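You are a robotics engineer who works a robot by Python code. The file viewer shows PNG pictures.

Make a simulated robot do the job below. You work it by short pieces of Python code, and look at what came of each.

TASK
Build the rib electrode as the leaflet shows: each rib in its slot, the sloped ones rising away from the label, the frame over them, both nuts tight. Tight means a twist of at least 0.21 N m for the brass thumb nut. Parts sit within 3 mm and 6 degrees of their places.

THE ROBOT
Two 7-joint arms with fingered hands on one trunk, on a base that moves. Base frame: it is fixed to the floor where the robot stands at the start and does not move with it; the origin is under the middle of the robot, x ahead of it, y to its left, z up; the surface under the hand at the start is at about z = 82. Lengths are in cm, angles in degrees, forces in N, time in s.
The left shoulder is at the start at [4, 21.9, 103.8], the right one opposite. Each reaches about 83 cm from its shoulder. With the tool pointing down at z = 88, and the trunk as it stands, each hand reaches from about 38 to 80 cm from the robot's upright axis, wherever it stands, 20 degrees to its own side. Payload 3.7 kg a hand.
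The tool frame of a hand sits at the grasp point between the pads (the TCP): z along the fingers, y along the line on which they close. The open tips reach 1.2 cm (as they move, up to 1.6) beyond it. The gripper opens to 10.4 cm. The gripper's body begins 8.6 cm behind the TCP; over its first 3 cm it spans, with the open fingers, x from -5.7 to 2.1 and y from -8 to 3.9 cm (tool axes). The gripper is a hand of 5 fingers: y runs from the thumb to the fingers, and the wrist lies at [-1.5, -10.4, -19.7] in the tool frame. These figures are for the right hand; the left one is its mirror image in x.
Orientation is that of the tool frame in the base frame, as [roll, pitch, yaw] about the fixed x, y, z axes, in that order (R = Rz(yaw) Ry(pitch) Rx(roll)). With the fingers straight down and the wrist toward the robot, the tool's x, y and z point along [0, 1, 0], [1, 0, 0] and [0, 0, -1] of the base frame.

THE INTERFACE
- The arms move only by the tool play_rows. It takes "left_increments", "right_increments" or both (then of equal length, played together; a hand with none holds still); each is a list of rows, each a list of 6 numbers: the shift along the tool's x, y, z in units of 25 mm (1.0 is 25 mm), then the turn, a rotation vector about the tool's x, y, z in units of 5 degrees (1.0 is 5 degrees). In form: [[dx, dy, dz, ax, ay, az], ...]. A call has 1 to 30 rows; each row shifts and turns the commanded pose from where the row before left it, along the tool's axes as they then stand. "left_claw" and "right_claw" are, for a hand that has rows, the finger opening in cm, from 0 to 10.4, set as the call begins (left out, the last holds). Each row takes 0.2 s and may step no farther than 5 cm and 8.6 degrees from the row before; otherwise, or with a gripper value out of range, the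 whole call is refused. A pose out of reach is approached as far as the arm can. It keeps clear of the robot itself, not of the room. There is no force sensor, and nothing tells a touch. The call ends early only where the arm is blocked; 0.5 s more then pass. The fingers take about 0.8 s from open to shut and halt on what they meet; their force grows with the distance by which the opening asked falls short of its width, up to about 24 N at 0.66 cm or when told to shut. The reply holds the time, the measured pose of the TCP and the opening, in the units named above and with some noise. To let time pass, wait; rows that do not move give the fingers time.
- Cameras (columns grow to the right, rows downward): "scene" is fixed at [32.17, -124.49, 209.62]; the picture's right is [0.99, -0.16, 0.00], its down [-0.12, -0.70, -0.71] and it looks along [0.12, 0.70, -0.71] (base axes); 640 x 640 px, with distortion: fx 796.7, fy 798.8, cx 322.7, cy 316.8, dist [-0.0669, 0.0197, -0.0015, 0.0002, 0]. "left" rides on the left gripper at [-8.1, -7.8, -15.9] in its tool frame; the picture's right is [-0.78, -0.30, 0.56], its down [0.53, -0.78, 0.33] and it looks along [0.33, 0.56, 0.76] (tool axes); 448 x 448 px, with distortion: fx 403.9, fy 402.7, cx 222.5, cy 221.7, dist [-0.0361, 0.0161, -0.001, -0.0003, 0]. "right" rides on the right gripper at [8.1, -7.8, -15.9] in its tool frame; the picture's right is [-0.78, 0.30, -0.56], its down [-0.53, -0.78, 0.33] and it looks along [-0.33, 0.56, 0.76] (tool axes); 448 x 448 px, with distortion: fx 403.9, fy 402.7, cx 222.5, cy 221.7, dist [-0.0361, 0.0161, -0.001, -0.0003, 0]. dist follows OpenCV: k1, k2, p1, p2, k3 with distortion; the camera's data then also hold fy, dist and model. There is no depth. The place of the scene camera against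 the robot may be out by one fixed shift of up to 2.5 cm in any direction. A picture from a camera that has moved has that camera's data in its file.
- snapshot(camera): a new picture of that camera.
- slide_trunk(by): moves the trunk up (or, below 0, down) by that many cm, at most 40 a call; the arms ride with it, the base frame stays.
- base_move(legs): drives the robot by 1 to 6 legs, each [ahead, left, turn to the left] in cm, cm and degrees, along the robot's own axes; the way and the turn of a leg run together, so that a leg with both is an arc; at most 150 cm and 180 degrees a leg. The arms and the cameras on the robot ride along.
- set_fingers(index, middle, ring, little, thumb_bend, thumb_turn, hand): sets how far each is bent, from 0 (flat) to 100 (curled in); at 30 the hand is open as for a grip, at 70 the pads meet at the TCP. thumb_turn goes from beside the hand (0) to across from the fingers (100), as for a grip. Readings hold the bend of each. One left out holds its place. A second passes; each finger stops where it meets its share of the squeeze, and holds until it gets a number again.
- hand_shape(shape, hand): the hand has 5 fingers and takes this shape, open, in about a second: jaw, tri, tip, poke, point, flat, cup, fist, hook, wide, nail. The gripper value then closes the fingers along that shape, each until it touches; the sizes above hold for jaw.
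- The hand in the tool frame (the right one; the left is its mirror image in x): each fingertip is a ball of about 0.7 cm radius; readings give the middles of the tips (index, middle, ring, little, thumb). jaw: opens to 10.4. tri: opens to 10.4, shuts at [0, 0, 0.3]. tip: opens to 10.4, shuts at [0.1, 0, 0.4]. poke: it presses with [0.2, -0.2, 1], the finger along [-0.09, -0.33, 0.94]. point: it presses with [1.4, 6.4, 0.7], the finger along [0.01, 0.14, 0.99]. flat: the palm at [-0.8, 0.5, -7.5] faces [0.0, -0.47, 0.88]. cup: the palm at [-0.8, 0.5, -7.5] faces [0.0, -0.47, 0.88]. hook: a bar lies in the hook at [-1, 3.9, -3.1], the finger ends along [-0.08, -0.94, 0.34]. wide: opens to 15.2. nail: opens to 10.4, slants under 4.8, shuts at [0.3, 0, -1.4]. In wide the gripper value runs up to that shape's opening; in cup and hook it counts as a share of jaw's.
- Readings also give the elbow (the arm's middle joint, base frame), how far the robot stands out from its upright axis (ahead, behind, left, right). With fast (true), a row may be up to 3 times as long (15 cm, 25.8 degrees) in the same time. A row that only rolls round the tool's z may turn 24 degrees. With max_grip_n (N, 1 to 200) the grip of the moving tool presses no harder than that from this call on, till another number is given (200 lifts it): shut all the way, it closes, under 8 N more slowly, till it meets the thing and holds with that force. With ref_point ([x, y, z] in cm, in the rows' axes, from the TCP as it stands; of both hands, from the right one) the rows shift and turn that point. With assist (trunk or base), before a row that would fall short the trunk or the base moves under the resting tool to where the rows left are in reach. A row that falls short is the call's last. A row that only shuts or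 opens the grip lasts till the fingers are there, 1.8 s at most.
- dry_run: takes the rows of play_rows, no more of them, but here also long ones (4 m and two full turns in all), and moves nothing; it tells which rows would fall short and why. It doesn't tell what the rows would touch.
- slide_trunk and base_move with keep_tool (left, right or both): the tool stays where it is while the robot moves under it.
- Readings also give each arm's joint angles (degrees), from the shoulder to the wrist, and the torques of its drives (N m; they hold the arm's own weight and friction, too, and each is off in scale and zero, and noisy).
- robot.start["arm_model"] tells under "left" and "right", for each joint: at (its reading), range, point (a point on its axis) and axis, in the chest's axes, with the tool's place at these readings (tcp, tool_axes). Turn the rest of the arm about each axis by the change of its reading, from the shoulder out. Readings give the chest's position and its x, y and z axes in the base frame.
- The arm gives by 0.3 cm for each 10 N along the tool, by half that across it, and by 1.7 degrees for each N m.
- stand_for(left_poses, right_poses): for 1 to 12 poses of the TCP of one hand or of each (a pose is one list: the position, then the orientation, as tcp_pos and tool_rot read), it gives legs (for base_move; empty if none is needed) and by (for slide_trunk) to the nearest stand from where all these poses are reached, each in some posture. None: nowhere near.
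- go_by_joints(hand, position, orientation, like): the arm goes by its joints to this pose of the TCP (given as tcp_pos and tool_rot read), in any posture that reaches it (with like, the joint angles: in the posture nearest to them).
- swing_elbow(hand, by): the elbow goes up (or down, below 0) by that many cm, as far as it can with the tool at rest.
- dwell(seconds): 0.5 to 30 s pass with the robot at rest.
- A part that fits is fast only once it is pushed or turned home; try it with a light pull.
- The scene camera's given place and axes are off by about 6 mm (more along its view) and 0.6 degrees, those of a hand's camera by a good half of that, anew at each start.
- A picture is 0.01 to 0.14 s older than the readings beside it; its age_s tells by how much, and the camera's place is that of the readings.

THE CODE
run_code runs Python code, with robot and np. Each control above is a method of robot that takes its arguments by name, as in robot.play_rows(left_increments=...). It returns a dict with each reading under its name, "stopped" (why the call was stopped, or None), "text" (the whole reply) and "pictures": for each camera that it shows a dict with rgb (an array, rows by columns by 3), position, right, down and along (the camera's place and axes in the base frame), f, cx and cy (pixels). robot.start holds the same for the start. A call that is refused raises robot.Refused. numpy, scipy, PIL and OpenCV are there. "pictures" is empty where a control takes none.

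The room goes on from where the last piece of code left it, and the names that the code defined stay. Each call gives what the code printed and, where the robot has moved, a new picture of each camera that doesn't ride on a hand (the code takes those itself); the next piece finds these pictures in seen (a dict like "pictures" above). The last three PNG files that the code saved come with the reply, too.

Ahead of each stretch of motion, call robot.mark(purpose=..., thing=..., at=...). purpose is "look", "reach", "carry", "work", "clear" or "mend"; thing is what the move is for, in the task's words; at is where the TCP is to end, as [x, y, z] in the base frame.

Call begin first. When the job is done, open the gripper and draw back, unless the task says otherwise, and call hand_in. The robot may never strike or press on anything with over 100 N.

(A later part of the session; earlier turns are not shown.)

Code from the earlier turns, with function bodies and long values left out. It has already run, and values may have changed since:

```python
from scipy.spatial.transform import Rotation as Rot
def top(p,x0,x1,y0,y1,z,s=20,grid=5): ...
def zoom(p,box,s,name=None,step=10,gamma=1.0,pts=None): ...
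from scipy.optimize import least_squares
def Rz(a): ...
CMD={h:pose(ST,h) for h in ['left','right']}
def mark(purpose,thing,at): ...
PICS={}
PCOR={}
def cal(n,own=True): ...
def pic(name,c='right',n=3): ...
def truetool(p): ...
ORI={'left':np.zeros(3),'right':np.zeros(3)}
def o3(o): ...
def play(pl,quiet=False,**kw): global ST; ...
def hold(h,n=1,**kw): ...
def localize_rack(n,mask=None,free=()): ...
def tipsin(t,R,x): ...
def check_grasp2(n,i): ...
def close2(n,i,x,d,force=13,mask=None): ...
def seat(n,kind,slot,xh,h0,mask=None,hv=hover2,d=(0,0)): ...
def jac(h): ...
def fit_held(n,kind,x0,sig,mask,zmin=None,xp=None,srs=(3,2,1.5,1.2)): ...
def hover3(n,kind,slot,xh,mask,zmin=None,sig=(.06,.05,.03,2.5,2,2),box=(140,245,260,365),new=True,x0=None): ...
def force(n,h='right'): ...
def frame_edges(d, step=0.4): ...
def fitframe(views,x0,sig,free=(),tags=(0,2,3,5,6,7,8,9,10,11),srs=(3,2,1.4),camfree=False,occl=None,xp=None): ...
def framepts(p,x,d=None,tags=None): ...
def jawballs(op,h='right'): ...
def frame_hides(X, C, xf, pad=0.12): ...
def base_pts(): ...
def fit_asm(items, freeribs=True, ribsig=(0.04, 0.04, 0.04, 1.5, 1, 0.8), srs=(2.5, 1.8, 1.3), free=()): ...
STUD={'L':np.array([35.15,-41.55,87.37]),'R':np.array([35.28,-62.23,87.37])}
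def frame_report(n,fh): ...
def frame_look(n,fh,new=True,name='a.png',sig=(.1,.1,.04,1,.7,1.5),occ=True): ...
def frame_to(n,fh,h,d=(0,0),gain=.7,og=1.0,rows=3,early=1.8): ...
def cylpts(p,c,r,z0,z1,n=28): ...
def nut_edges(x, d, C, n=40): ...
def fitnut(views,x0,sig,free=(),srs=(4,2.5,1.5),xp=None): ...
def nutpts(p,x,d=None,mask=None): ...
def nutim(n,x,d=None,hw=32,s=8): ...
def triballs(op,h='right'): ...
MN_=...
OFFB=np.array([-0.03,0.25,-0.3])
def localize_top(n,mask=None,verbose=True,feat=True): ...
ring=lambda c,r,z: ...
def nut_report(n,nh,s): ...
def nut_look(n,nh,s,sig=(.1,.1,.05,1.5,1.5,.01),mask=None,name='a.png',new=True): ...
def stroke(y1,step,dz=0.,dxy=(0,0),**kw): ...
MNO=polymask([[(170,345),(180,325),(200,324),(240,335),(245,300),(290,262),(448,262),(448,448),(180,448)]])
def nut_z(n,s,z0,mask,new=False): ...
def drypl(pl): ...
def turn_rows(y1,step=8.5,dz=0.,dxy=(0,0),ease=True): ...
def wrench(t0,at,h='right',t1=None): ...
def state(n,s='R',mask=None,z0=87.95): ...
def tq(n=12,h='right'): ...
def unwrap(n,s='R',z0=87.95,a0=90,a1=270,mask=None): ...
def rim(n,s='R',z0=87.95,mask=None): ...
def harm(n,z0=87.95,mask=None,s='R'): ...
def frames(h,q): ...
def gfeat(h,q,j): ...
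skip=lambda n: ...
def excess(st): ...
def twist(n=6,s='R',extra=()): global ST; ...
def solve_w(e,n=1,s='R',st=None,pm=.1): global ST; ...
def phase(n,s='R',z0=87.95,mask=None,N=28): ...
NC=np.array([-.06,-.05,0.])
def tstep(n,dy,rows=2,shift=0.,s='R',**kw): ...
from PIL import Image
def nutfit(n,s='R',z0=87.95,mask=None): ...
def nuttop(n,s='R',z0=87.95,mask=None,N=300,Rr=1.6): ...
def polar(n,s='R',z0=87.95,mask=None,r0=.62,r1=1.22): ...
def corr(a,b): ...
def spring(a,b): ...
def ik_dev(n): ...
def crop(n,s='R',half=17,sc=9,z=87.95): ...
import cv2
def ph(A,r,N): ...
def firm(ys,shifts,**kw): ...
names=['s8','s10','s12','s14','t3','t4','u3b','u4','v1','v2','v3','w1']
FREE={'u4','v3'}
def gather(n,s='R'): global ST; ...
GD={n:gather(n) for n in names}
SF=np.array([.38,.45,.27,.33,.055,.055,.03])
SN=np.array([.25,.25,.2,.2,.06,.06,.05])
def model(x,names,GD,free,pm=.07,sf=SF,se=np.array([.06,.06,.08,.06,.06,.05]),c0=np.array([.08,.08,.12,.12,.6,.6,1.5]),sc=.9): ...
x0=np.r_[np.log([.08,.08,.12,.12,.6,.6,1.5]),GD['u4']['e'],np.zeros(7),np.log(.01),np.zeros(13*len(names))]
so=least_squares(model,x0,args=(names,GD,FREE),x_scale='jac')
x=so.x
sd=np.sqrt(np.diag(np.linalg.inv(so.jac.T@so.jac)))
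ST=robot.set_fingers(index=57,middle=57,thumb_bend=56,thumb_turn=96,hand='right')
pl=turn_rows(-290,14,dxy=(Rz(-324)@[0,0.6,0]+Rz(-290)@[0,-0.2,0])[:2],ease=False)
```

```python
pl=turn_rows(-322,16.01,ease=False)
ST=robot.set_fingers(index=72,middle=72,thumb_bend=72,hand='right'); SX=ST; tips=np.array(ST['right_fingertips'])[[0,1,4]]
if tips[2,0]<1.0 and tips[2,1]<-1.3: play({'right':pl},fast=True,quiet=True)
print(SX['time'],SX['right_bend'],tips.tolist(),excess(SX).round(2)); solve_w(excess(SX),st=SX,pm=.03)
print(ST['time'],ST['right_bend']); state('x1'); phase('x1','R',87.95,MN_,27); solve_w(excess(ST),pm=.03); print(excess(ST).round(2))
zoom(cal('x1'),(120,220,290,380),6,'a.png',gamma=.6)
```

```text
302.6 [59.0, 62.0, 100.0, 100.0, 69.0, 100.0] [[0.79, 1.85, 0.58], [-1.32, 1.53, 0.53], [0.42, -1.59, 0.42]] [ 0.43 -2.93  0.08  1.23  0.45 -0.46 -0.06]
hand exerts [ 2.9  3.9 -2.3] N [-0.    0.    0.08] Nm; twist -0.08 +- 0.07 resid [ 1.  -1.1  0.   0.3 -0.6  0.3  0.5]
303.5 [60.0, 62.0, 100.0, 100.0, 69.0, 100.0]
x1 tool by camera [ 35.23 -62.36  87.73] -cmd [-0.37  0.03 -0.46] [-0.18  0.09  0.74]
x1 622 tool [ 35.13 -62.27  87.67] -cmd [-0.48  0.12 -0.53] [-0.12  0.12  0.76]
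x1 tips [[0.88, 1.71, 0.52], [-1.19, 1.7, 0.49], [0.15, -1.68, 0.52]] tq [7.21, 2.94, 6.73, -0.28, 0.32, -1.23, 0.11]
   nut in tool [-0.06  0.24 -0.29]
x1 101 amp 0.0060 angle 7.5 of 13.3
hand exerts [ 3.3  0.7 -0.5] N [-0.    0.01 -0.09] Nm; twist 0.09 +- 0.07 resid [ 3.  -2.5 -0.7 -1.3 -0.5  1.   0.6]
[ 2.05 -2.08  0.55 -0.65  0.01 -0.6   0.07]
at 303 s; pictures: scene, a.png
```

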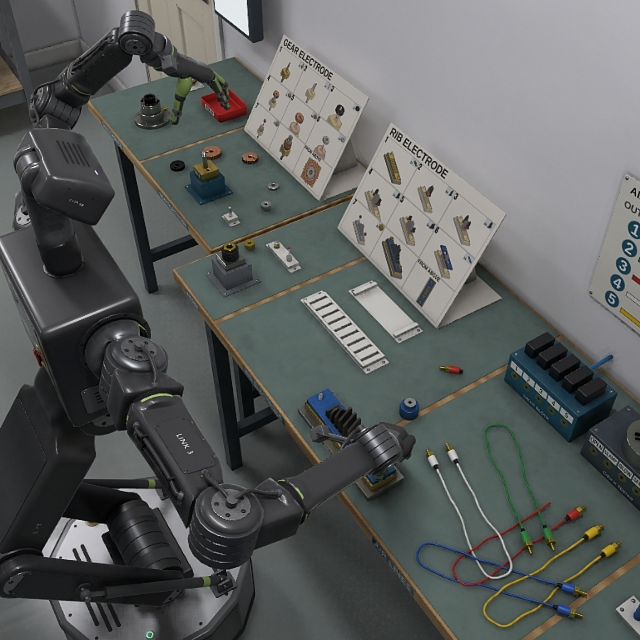

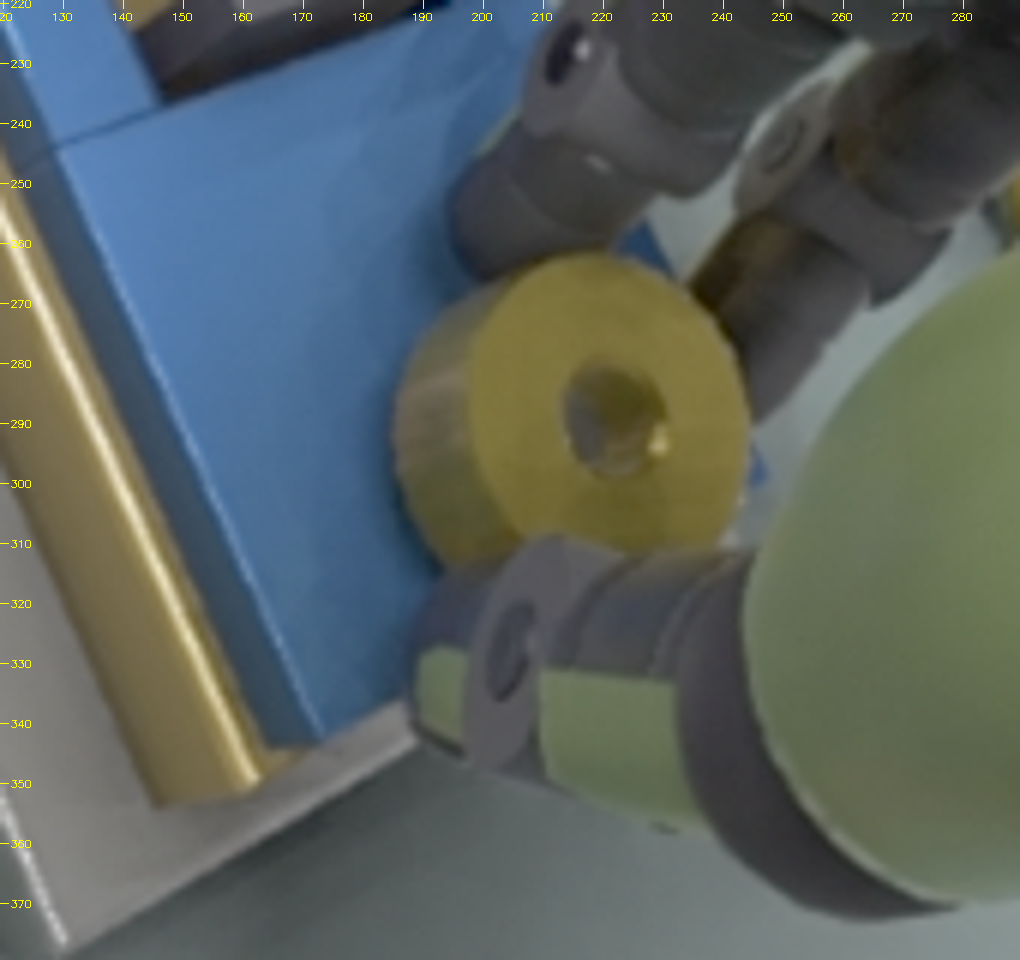

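```python
DW=[ST]
for i in range(3):
    ST=robot.dwell(seconds=.5); DW.append(ST); pic('y%d'%i,n=1)
    tips=np.array(ST['right_fingertips'])[[0,1,4]]
    if tips[2,0]>0.9: break
for i,st in enumerate(DW):
    print(st['time'],st['right_bend'],np.array(st['right_fingertips'])[[0,1,4]].tolist(),excess(st).round(2)); solve_w(excess(st),st=st,pm=.03)
    if i:
        t,R=localize_top('y%d'%(i-1)); print('   nut in tool',((np.r_[STUD['R'][:2],87.95]-t)@R).round(2))
L=[]
for n in ['x1']+['y%d'%i for i in range(len(DW)-1)]:
    im=cv2.resize(PICS[n]['rgb'][225:375,160:280],None,fx=3,fy=3,interpolation=cv2.INTER_CUBIC); L.append((255*(im/255.)**.6).astype(np.uint8))
Image.fromarray(np.hstack(L)).save('a.png')
```

```text
y0 tool by camera [ 35.6  -61.98  87.64] -cmd [-0.    0.41 -0.55] [0.17 0.12 0.54]
303.5 [60.0, 62.0, 100.0, 100.0, 69.0, 100.0] [[0.88, 1.71, 0.52], [-1.19, 1.7, 0.49], [0.15, -1.68, 0.52]] [ 2.05 -2.08  0.55 -0.65  0.01 -0.6   0.07]
hand exerts [ 3.3  0.7 -0.5] N [-0.    0.01 -0.09] Nm; twist 0.09 +- 0.07 resid [ 3.  -2.5 -0.7 -1.3 -0.5  1.   0.6]
304.0 [63.0, 66.0, 100.0, 100.0, 77.0, 95.0] [[0.81, 1.45, 0.52], [-1.23, 1.24, 0.35], [1.62, 1.15, -0.51]] [ 1.54  1.25  0.36 -2.   -0.82  0.35 -0.27]
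hand exerts [-1.8 -5.2  2.6] N [-0.    0.01  0.22] Nm; twist -0.22 +- 0.07 resid [ 2.7 -2.6 -0.3 -1.  -0.8  1.1  0.7]
y0 645 tool [ 35.54 -61.91  87.6 ] -cmd [-0.07  0.48 -0.59] [0.27 0.13 0.53]
   nut in tool [-0.07 -0.3  -0.35]
at 304 s; pictures: scene, a.png
```

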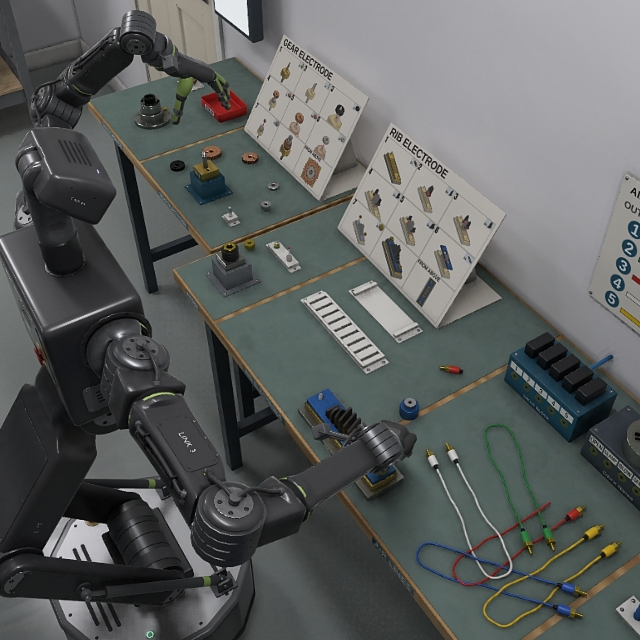

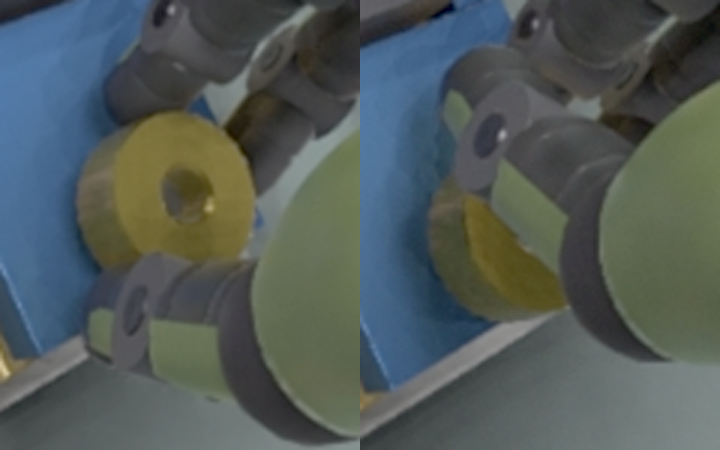

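```python
ZS={'s5':88.5,'s6':88.38,'s7':88.33,'s8':88.24,'s9':88.2,'s10':88.13,'s11':88.09,'s12':88.04,'s13':87.99,'s14':87.95,'t0':87.94,'u0':87.94,'u4':87.94,'v0':87.94,'v3':87.94,'w0':87.94,'w1':87.94,'x0':87.94,'x1':87.94}
from PIL import ImageDraw
W=Image.new('RGB',(1100,60*len(ZS)),'white'); d=ImageDraw.Draw(W)
for i,(n,z) in enumerate(ZS.items()):
    op=PICS[n]['st']['right_grip_width']>3 or n in('x0','v3'); A,r=rim(n,'R',z,MNO if op else MN_)[1]
    if len(A)<25: print(n,'few'); continue
    Ns=np.arange(15,45,.25); am=[abs(ph(A,r,N)) for N in Ns]; c=ph(A,r,27)
    print(n,'open' if op else 'shut',len(A),'best N',Ns[np.argmax(am)],'amp %.4f'%max(am),'phase27 %.1f'%(np.degrees(np.angle(c))%360/27))
    a=(np.degrees(A)+90)%360; Bm=np.c_[np.ones_like(A),np.cos(A),np.sin(A),np.cos(2*A),np.sin(2*A)]; rr=r-Bm@np.linalg.lstsq(Bm,r,rcond=None)[0]
    o=np.argsort(a); d.line([(40+a[k]*2.9,30+60*i-np.clip(rr[k],-.02,.02)*1400) for k in o],fill='black'); d.text((2,25+60*i),n,fill='red')
for k in range(27): d.line([(40+((8+90)%13.333+k*13.333)*2.9,0),(40+((8+90)%13.333+k*13.333)*2.9,W.size[1])],fill=(200,200,255))
W.save('a.png')
for n,m in [('x0',MNO),('w1',MN_),('x1',MN_),('w0',MNO)]: nut_z(n,'R',88.0,m)
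```

```text
s5 shut 82 best N 28.0 amp 0.0086 phase27 3.7
s6 shut 87 best N 27.25 amp 0.0088 phase27 0.4
s7 open 132 best N 27.0 amp 0.0064 phase27 1.3
s8 shut 97 best N 27.0 amp 0.0065 phase27 4.8
s9 open 145 best N 27.0 amp 0.0077 phase27 5.2
s10 shut 94 best N 27.25 amp 0.0064 phase27 3.8
s11 open 145 best N 27.25 amp 0.0066 phase27 4.4
s12 shut 94 best N 27.25 amp 0.0073 phase27 2.0
s13 open 145 best N 27.5 amp 0.0065 phase27 2.0
s14 shut 41 best N 27.25 amp 0.0046 phase27 11.4
t0 open 113 best N 27.5 amp 0.0063 phase27 10.8
u0 open 113 best N 27.25 amp 0.0070 phase27 5.6
u4 open 120 best N 27.25 amp 0.0060 phase27 9.1
v0 open 111 best N 27.25 amp 0.0056 phase27 7.9
v3 open 121 best N 27.25 amp 0.0067 phase27 8.4
w0 open 116 best N 27.75 amp 0.0067 phase27 6.4
w1 shut 128 best N 27.0 amp 0.0066 phase27 8.0
x0 open 134 best N 27.5 amp 0.0066 phase27 6.8
x1 shut 101 best N 27.25 amp 0.0061 phase27 7.6
nut [35.36, -62.18, 87.93, -0.07, -0.05] +- [0.01 0.01 0.02 0.28 0.26] {} [(65, 0.27)]
x0 top z 87.93 gap 0.13
nut [35.35, -62.16, 87.93, -0.05, -0.02] +- [0.01 0.01 0.02 0.28 0.27] {} [(62, 0.2)]
w1 top z 87.93 gap 0.13
nut [35.35, -62.16, 87.92, 0.07, -0.02] +- [0.01 0.01 0.02 0.28 0.27] {} [(58, 0.22)]
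x1 top z 87.92 gap 0.12
nut [35.38, -62.18, 87.94, -0.03, -0.14] +- [0.01 0.01 0.02 0.28 0.29] {} [(56, 0.48)]
w0 top z 87.94 gap 0.14
at 304 s; pictures: a.png
```

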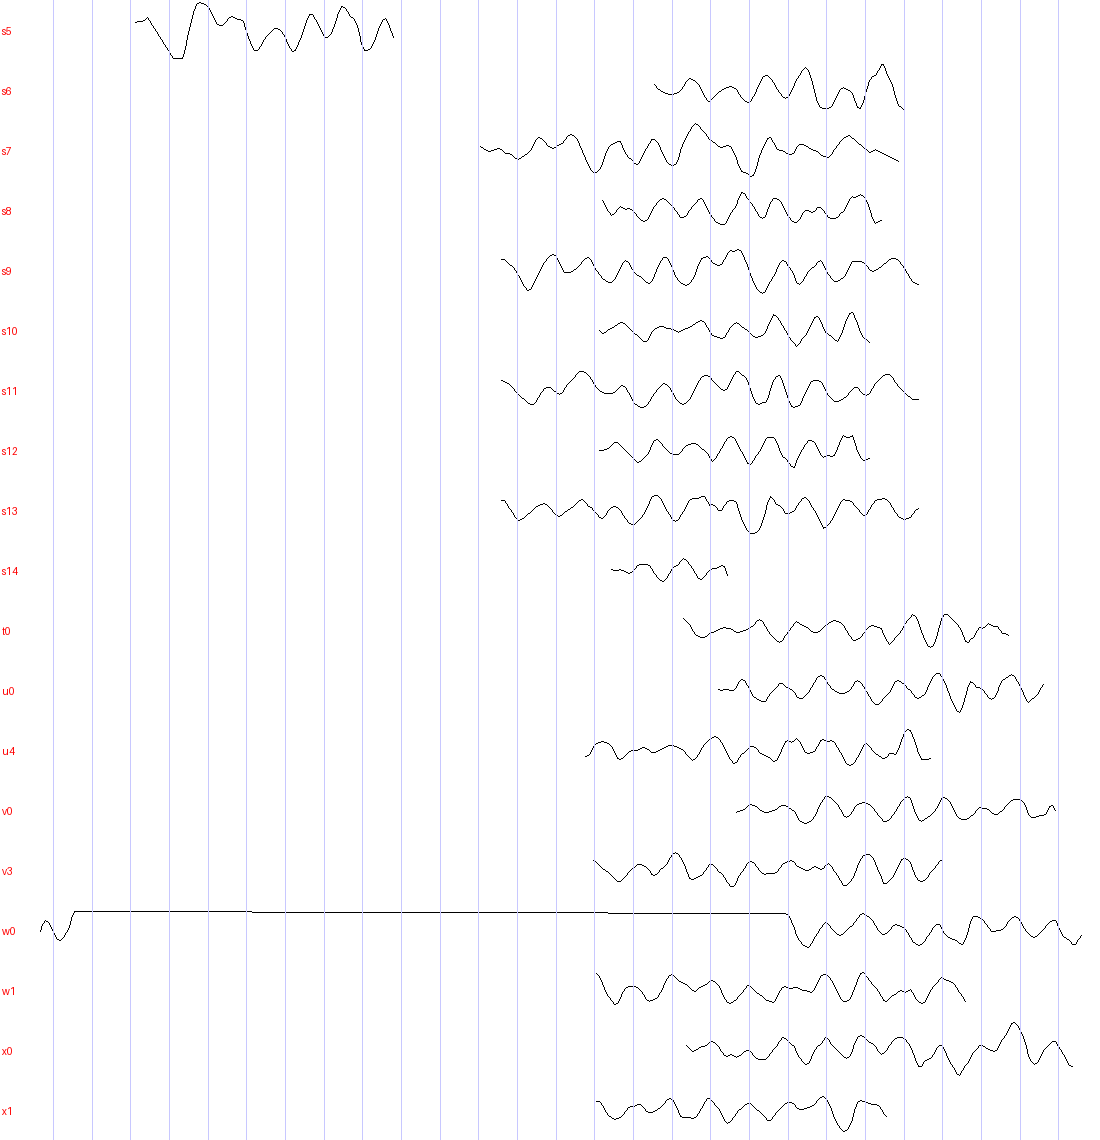

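```python
mark('work','right thumb nut',[35.45,-62.47,88.2])
p0=CMD['right'][0].copy(); o0=ORI['right'].copy(); p1=np.array([35.455,-62.47,89.9]); o1=np.array([-290.,0,0])
pl=[(p0,o0),(p0+[0,0,.5],o0+[3,0,0]),((p0+p1)/2+[0,0,.4],o0+[14,0,0]),(p1-[0,0,.1],o0+[26,0,0]),(p1,o1)]
play({'right':pl},fast=True,quiet=True,right_claw=3.6); print(ST['right_shape'],ST['time'])
hold('right',1,right_claw=0,max_grip_n=200,quiet=True)
state('z0'); phase('z0','R',87.95,MN_,27); print(excess(ST).round(2),ST['right_bend'],ST['right_grip_width'],ST['time'])
zoom(cal('z0'),(120,220,290,380),6,'a.png',gamma=.6)
```

```text
tri 306.3
z0 tool by camera [ 35.32 -62.32  89.55] -cmd [-0.14  0.15 -0.35] [0.06 0.   0.11]
z0 601 tool [ 35.29 -62.31  89.43] -cmd [-0.17  0.16 -0.47] [0.11 0.16 0.06]
z0 tips [[0.77, 0.33, 0.38], [-0.9, 0.2, 0.38], [-0.05, -0.62, 0.28]] tq [7.72, 3.09, 6.68, 0.62, 0.75, -0.21, 0.03]
   nut in tool [-0.01  0.16  1.48]
z0 123 amp 0.0056 angle 7.5 of 13.3
[ 0.54 -1.57  0.14  0.28  0.09  0.07 -0.01] [70.0, 71.0, 95.0, 96.0, 70.0, 100.0] 0.0 308.8
at 309 s; pictures: scene, a.png
```

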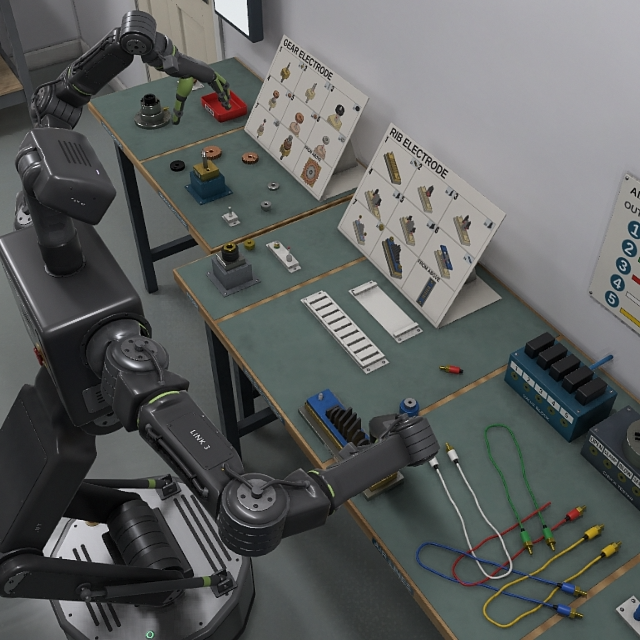

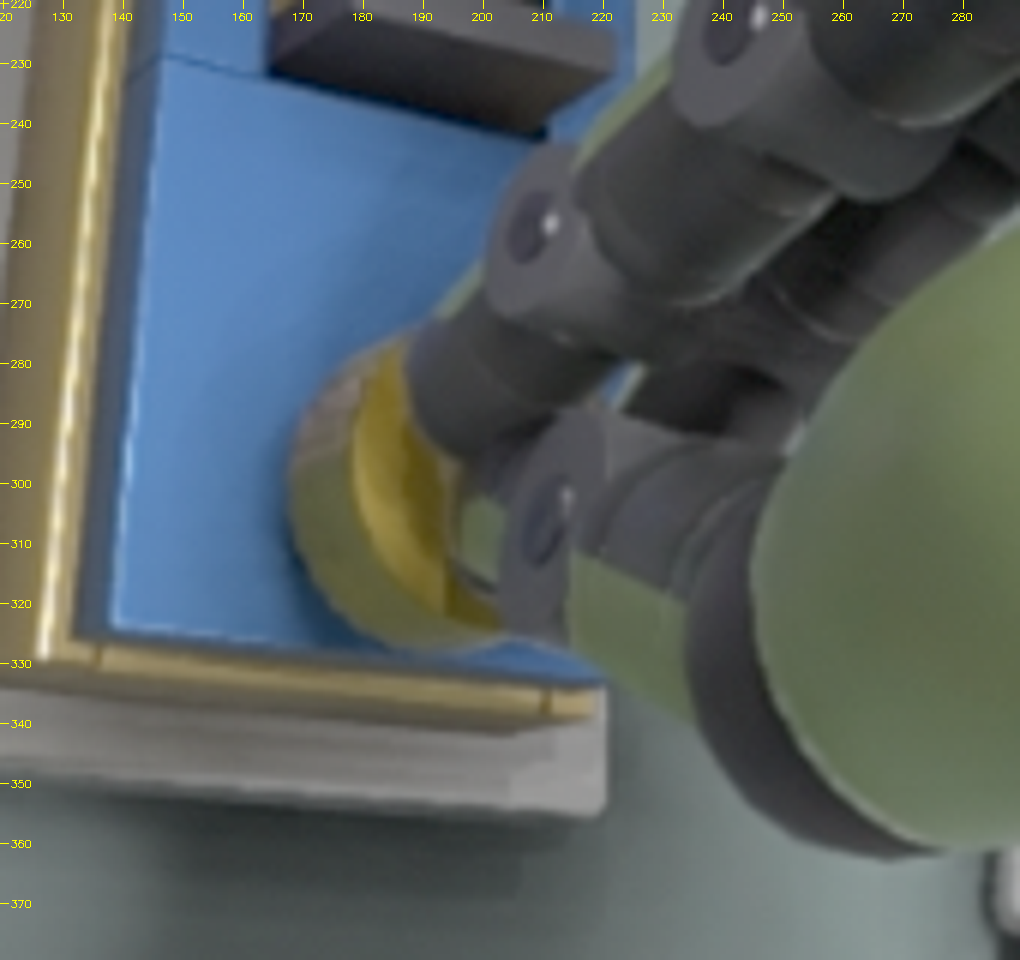

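```python
p0=CMD['right'][0].copy(); o0=ORI['right'].copy()
pl=[(p0,o0),(p0-[0,0,.5],o0),(p0-[0,0,.95],o0),(p0-[0,0,1.3],o0)]
play({'right':pl},quiet=True,right_claw=0.4); print(ST['time'],ST['right_bend'],ST['right_grip_width'])
state('z1'); phase('z1','R',87.95,MN_,27); w=solve_w(excess(ST),pm=.1); print(excess(ST).round(2),'tool',(w[:3]@CMD['right'][1]).round(1))
zoom(cal('z1'),(120,220,290,380),6,'a.png',gamma=.6)
```

```text
310.4 [69.0, 69.0, 95.0, 96.0, 68.0, 100.0] 0.4
z1 tool by camera [ 35.18 -62.27  89.13] -cmd [-0.28  0.2   0.53] [ 0.01 -0.36  0.  ]
z1 599 tool [ 35.31 -62.25  89.1 ] -cmd [-0.14  0.22  0.5 ] [ 0.06 -0.27 -0.1 ]
z1 tips [[0.89, 0.91, 0.4], [-0.9, 0.95, 0.43], [-0.02, -0.97, 0.3]] tq [1.29, 0.45, 1.04, 0.8, -0.71, -0.44, -0.15]
   nut in tool [0.   0.1  1.15]
z1 118 amp 0.0052 angle 6.4 of 13.3
hand exerts [  2.9   3.4 -19.5] N [-0.07  0.07  0.08] Nm; twist -0.08 +- 0.08 resid [ 0.4 -2.2  1.   0.  -0.9  0.5  0.7]
[-5.94 -4.43 -5.5   0.47 -1.37 -0.17 -0.19] tool [-1.6  4.2 19.5]
at 310 s; pictures: scene, a.png
```

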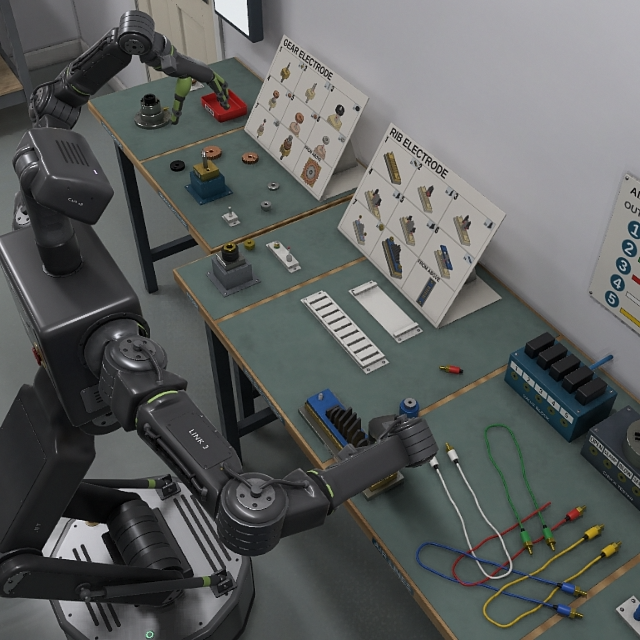

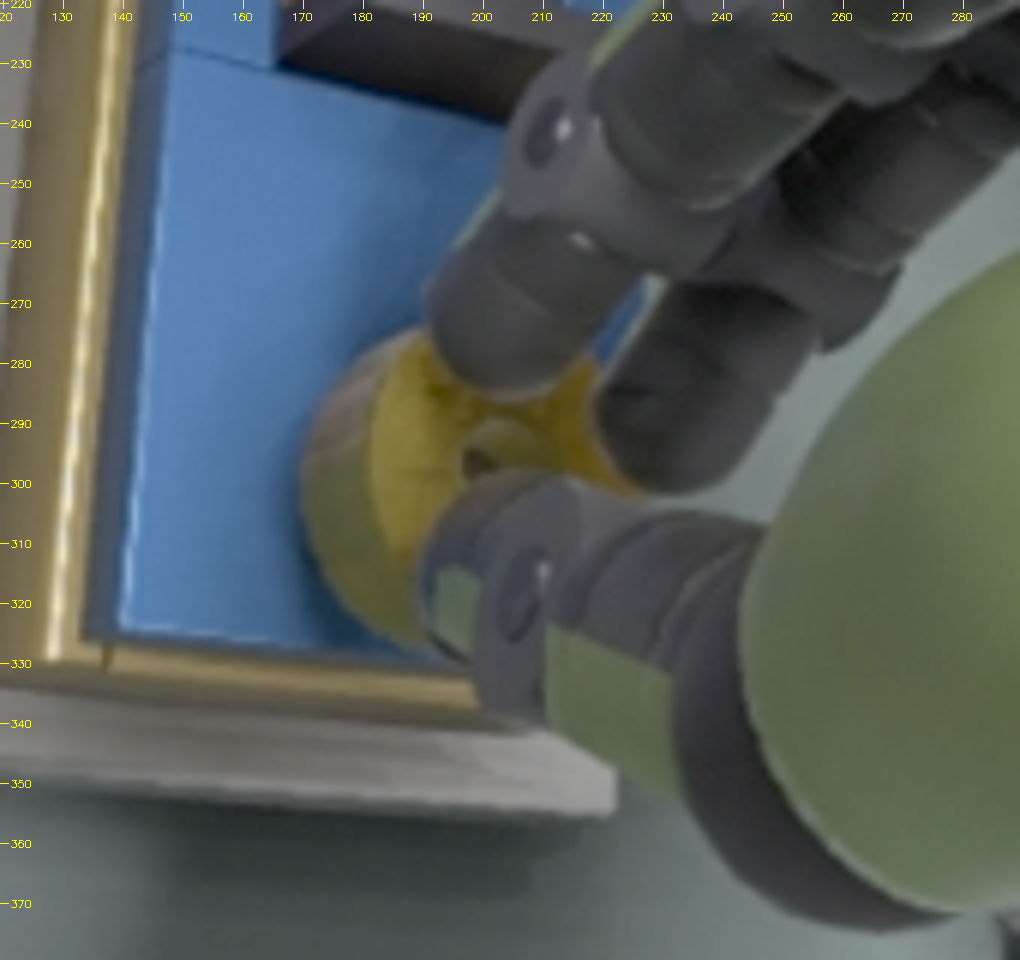

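```python
E0=(excess(PICS['z0']['st'])+excess(PICS['x0']['st']))/2*.7
w=solve_w(excess(ST)-E0,pm=.1); fl=w[:2]*42/-w[2]; d=np.r_[-.055*fl,-1.15]-.06*(Rz(-290)@[1,0,0]); print('shift',d.round(2))
p0=CMD['right'][0].copy(); o0=ORI['right'].copy()
play({'right':[(p0+d*.5,o0),(p0+d,o0)]},quiet=True); print(ST['time'],ST['right_bend'],ST['right_grip_width'])
state('z2'); phase('z2','R',87.95,MN_,27); w=solve_w(excess(ST)-E0,pm=.1); print(excess(ST).round(2),'tool',(w[:3]@CMD['right'][1]).round(1))
zoom(cal('z2'),(120,220,290,380),6,'a.png',gamma=.6)
```

```text
hand exerts [  2.8   2.8 -19.5] N [-0.04  0.03  0.02] Nm; twist -0.02 +- 0.08 resid [-0.2 -1.   0.8  0.2 -0.5  0.2  0.4]
shift [-0.36 -0.39 -1.15]
311.2 [69.0, 68.0, 95.0, 96.0, 68.0, 100.0] 0.44
z2 tool by camera [ 35.34 -62.2   89.17] -cmd [0.24 0.66 1.72] [ 0.35 -0.92 -0.18]
z2 591 tool [ 35.29 -62.21  89.05] -cmd [0.19 0.65 1.6 ] [ 0.36 -0.79 -0.19]
z2 tips [[0.84, 0.8, 0.4], [-0.91, 0.92, 0.38], [-0.02, -0.97, 0.3]] tq [-6.55, 1.34, -5.17, -0.6, -2.98, 0.16, -0.5]
   nut in tool [-0.03  0.06  1.11]
z2 117 amp 0.0053 angle 6.7 of 13.3
hand exerts [  1.6  -0.  -37.3] N [ 0.03 -0.02  0.2 ] Nm; twist -0.20 +- 0.08 resid [-2.7  0.4  1.6 -0.4  0.3 -0.1 -0.3]
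[-13.68  -3.74 -11.71  -0.91  -3.64   0.43  -0.54] tool [-1.5  0.5 37.3]
at 311 s; pictures: scene, a.png
```

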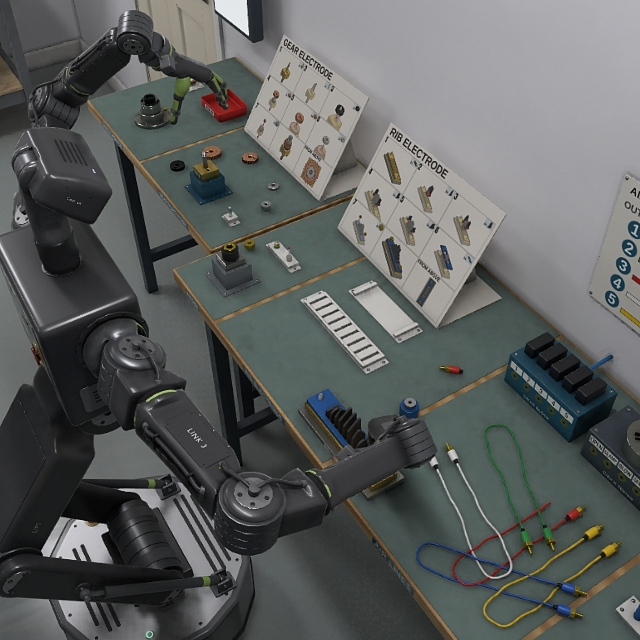

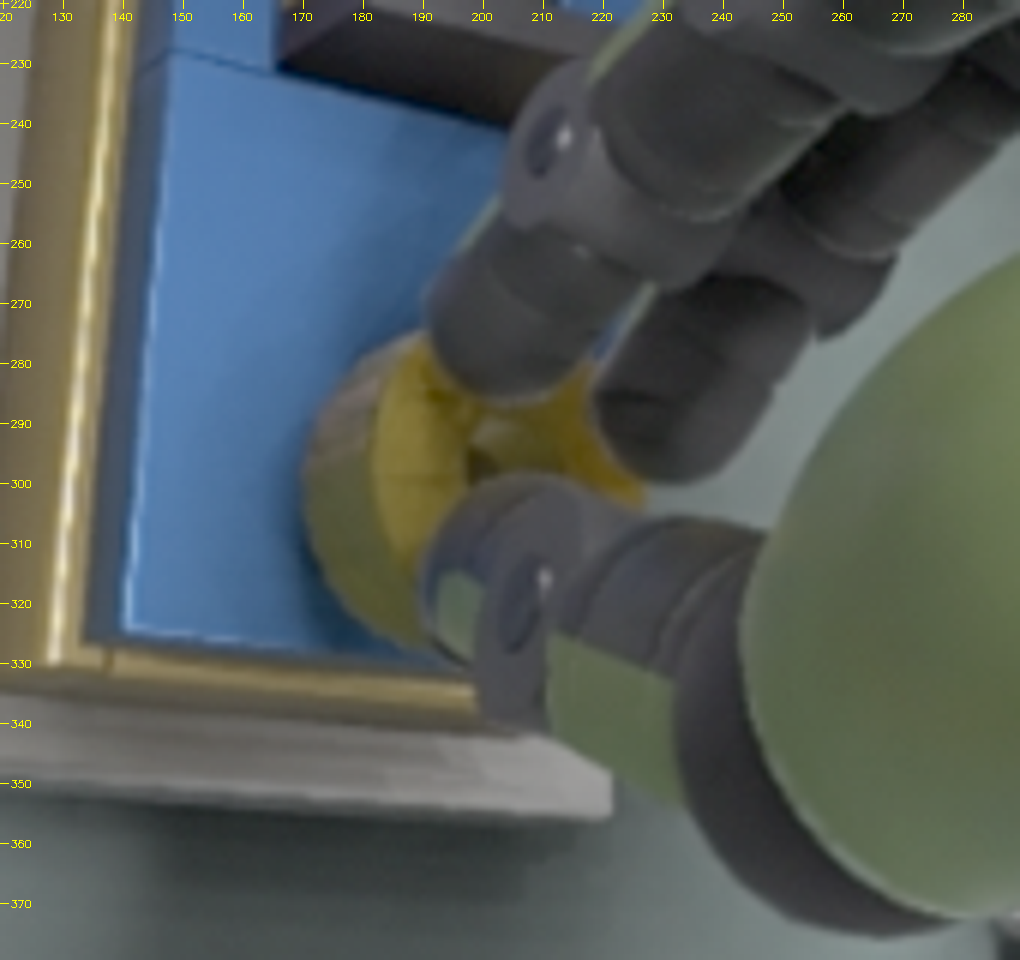

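```python
def toptwist(n,dy,rows=2,d=(0,0,0),s='R',ref=None):
    p0=CMD['right'][0].copy(); y0=ORI['right'][0]; c=np.array([.1,0,0])
    pl=[(p0+Rz(y0)@c-Rz(y0+dy*t)@c+np.array(d)*t,np.array([y0+dy*t,0,0])) for t in np.arange(1,rows+1)/rows]
    play({'right':pl},quiet=True,fast=abs(dy)/rows>8.5); print(ST['time'],ST['right_bend'],ST['right_grip_width'])
    state(n,s); phase(n,s,87.95,MN_,27); w=solve_w(excess(ST)-E0,s=s,pm=.1); print(excess(ST).round(2),'tool',(w[:3]@CMD['right'][1]).round(1))
    zoom(cal(n),(120,220,290,380),6,'a.png',gamma=.6); return w
w=toptwist('z3',-15,d=np.r_[-.03,-.06,0])
```

```text
312.1 [71.0, 69.0, 95.0, 96.0, 69.0, 100.0] 0.41
z3 tool by camera [ 35.28 -62.21  88.99] -cmd [0.23 0.7  1.54] [ 0.68 -1.35  0.22]
z3 611 tool [ 35.21 -62.06  88.96] -cmd [0.16 0.85 1.51] [ 0.79 -1.24  0.25]
z3 tips [[0.84, 0.55, 0.34], [-0.9, 1.07, 0.29], [-0.25, -1.06, 0.28]] tq [-7.11, 3.74, -5.52, -1.8, -3.49, 0.78, -0.33]
   nut in tool [-0.16 -0.03  1.01]
z3 109 amp 0.0060 angle 7.8 of 13.3
hand exerts [  1.2  -4.4 -36.3] N [-0.09  0.01 -0.07] Nm; twist 0.07 +- 0.08 resid [-1.7 -0.3  2.1  2.  -1.2  0.   0.7]
[-13.04  -2.01 -11.93  -1.99  -4.02   1.2   -0.37] tool [-3.5 -2.9 36.3]
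at 312 s; pictures: scene, a.png
```

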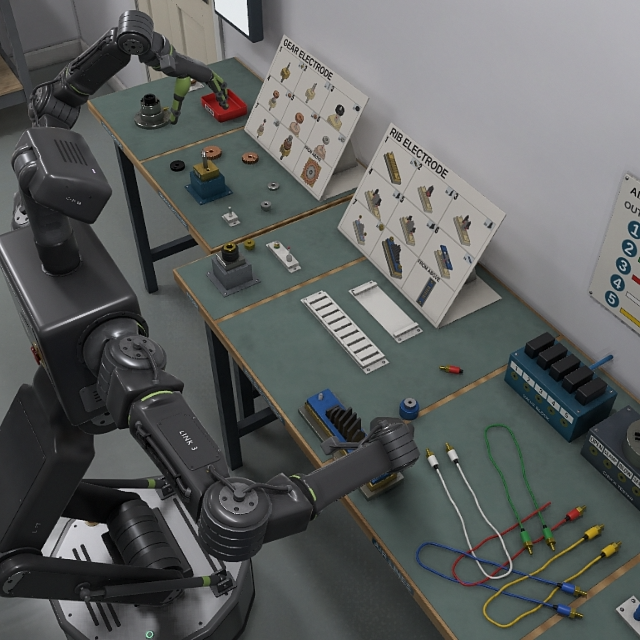

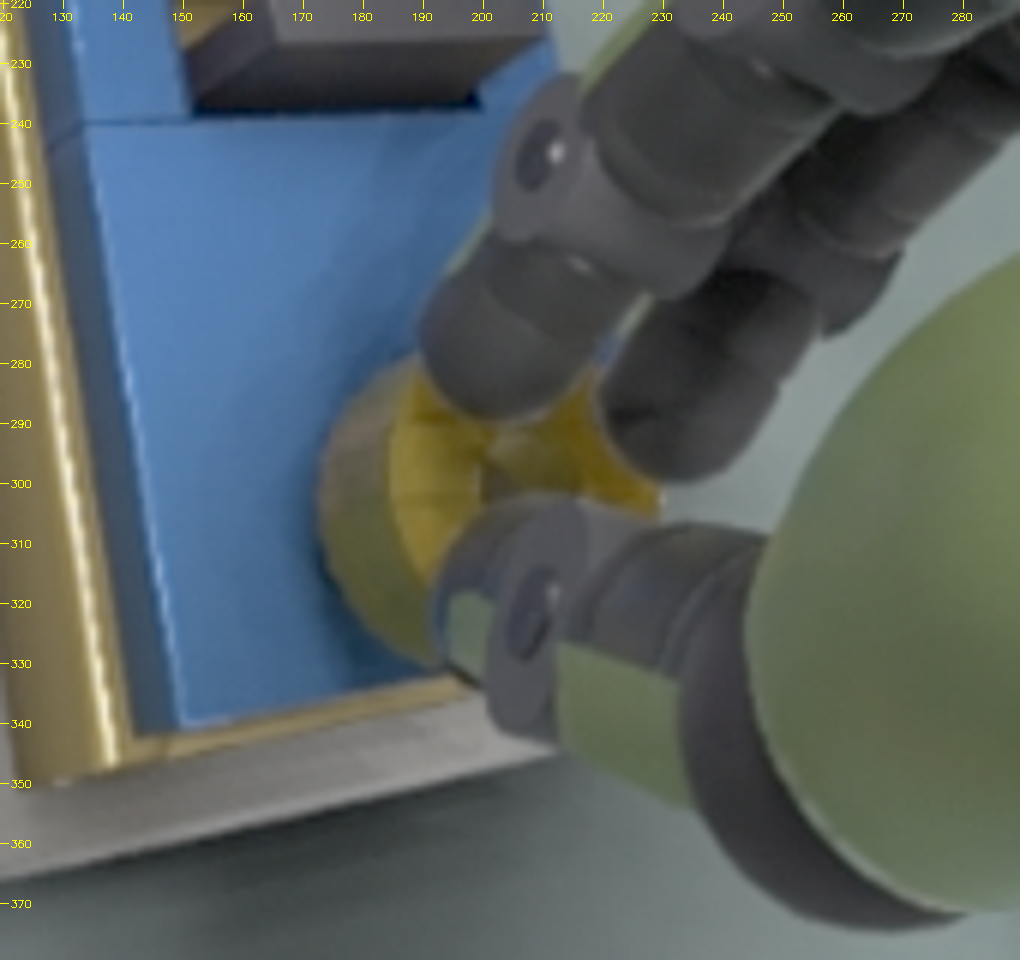

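```python
w=toptwist('z4',-15,d=np.r_[0,0,0])
```

```text
313.1 [71.0, 68.0, 95.0, 96.0, 68.0, 100.0] 0.67
z4 tool by camera [ 35.11 -62.11  88.95] -cmd [0.09 0.78 1.5 ] [ 0.4  -1.56  0.51]
z4 655 tool [ 35.15 -62.05  88.93] -cmd [0.12 0.84 1.48] [ 0.53 -1.55  0.48]
z4 tips [[0.79, 0.64, 0.33], [-0.81, 1.03, 0.3], [0.05, -1.09, 0.37]] tq [-6.16, 3.53, -4.81, -3.49, -2.79, 1.09, -0.31]
   nut in tool [-0.21  0.05  0.99]
z4 105 amp 0.0058 angle 8.1 of 13.3
hand exerts [  3.8  -5.6 -34.3] N [-0.05  0.05 -0.23] Nm; twist 0.23 +- 0.09 resid [-0.5 -1.6  1.5  0.1 -0.9  0.6  0.7]
[-11.13  -2.46 -11.02  -3.73  -3.14   1.69  -0.35] tool [-6.7 -0.7 34.3]
at 313 s; pictures: scene, a.png
```

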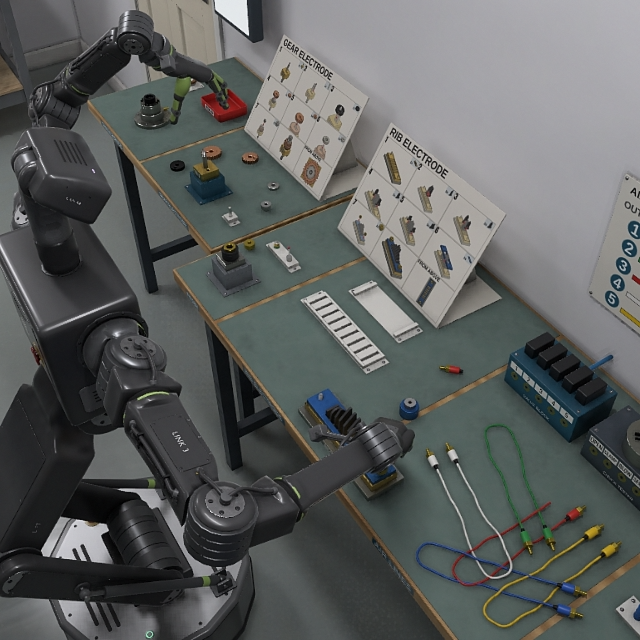

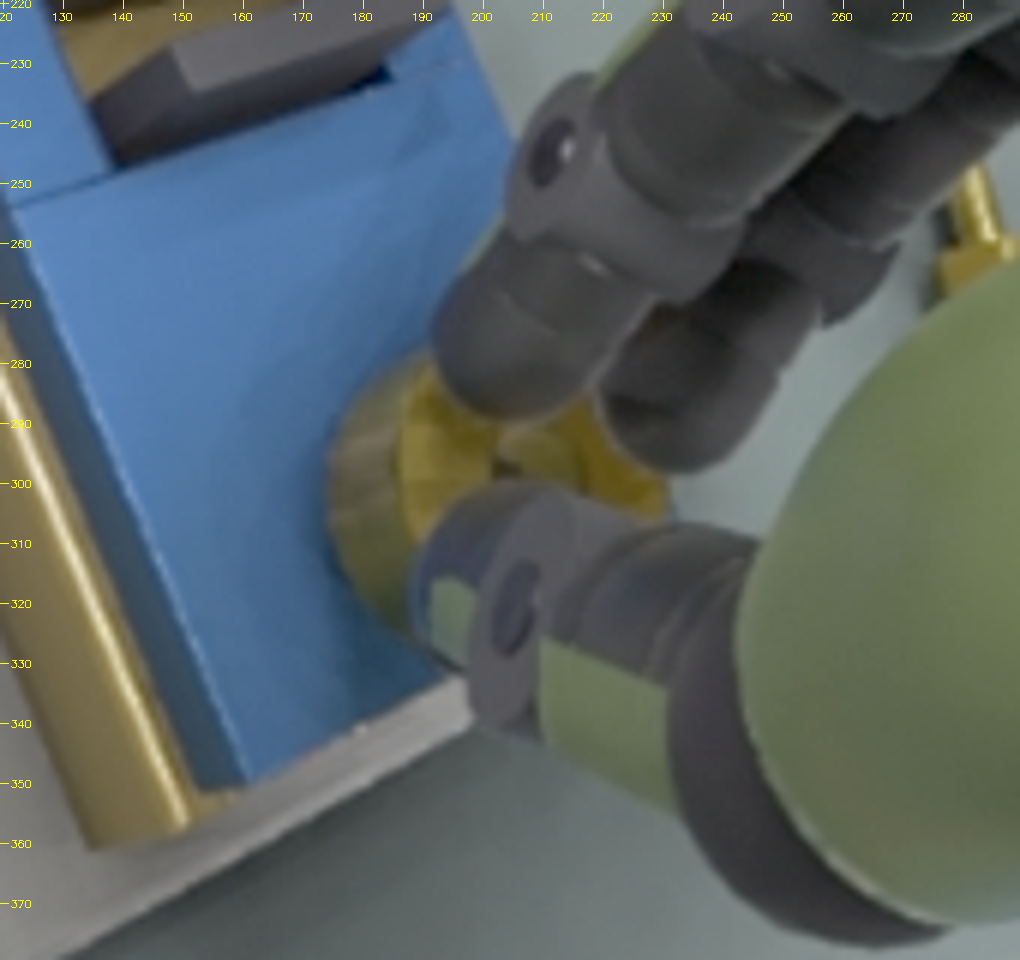

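```python
print(ST['right_joint angles'], [l for l in ST['text'].split('\n') if 'allow' in l])
w=toptwist('z5',-7,rows=1,d=np.r_[0,0,-.15])
```

```text
[66.6, 94.4, -82.3, 105.3, -66.4, 42.5, 136.5] ["right joints allow a turn about the tool's z of: [10.0, -330.0]"]
313.8 [71.0, 71.0, 98.0, 98.0, 68.0, 100.0] 0.63
z5 tool by camera [ 35.16 -62.2   88.86] -cmd [0.15 0.68 1.56] [ 0.34 -1.35  0.11]
z5 664 tool [ 35.16 -62.09  88.85] -cmd [0.14 0.79 1.55] [ 0.48 -1.32  0.09]
z5 tips [[0.91, 0.63, 0.12], [-0.9, 0.57, 0.24], [-0.05, -1.04, 0.32]] tq [-7.29, 2.97, -5.62, -3.47, -2.6, 1.91, -0.64]
   nut in tool [-0.16  0.1   0.9 ]
z5 105 amp 0.0045 angle 7.3 of 13.3
hand exerts [  4.2  -5.8 -36.3] N [-0.02  0.05  0.14] Nm; twist -0.14 +- 0.09 resid [-0.9 -1.5  1.5 -0.5 -0.5  0.6  0.4]
[-11.95  -3.   -11.76  -3.8   -2.85   2.59  -0.68] tool [-7.2  0.3 36.3]
at 314 s; pictures: scene, a.png
```

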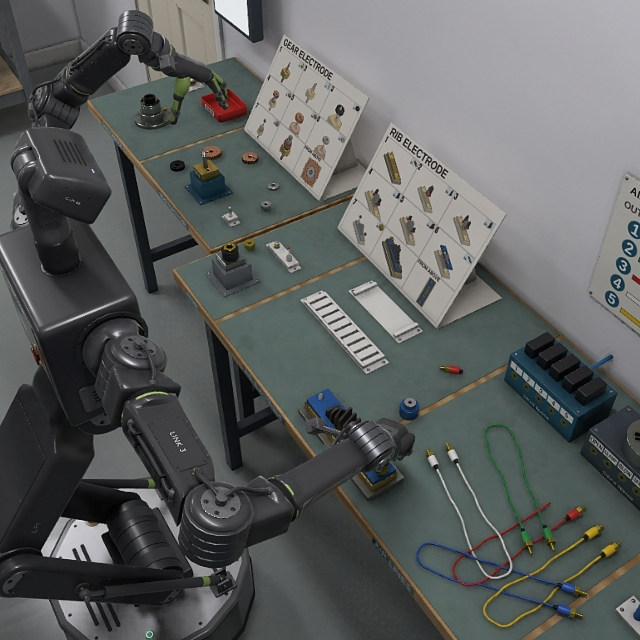

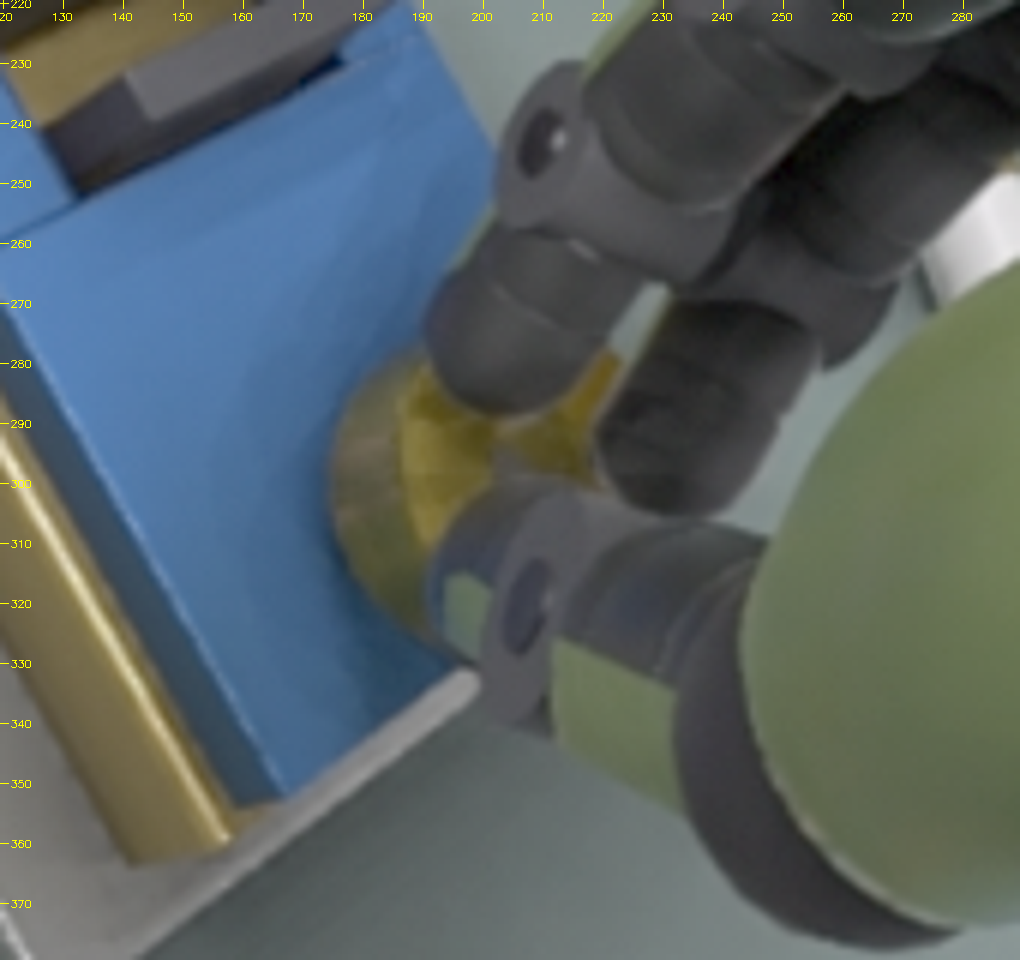

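```python
print(list(PICS)[-60:])
p=pic('S16','scene'); Image.fromarray(top(cal('S16'),26,66,-12,30,83.5,s=20)).save('a.png')
print('OFFB',OFFB)
```

```text
['a1d', 'a1e', 'r9', 'gf', 'gfa', 'F1', 'F2', 'F3', 'F4', 'S11', 'F5', 'F6', 'S12', 'F7', 'F7b', 'n1', 'n1a', 'S13', 's1', 's2', 's3', 's4', 'S14', 's5', 's6', 's7', 's8', 's9', 's10', 's11', 's12', 's13', 's14', 'S15', 't0', 't2', 't3', 't3b', 't4', 'u0', 'u1', 'u2', 'u3', 'u3b', 'u4', 'v0', 'v1', 'v2', 'v3', 'w0', 'w1', 'x0', 'x1', 'y0', 'z0', 'z1', 'z2', 'z3', 'z4', 'z5']
OFFB [-0.03  0.25 -0.3 ]
at 314 s; pictures: a.png
```

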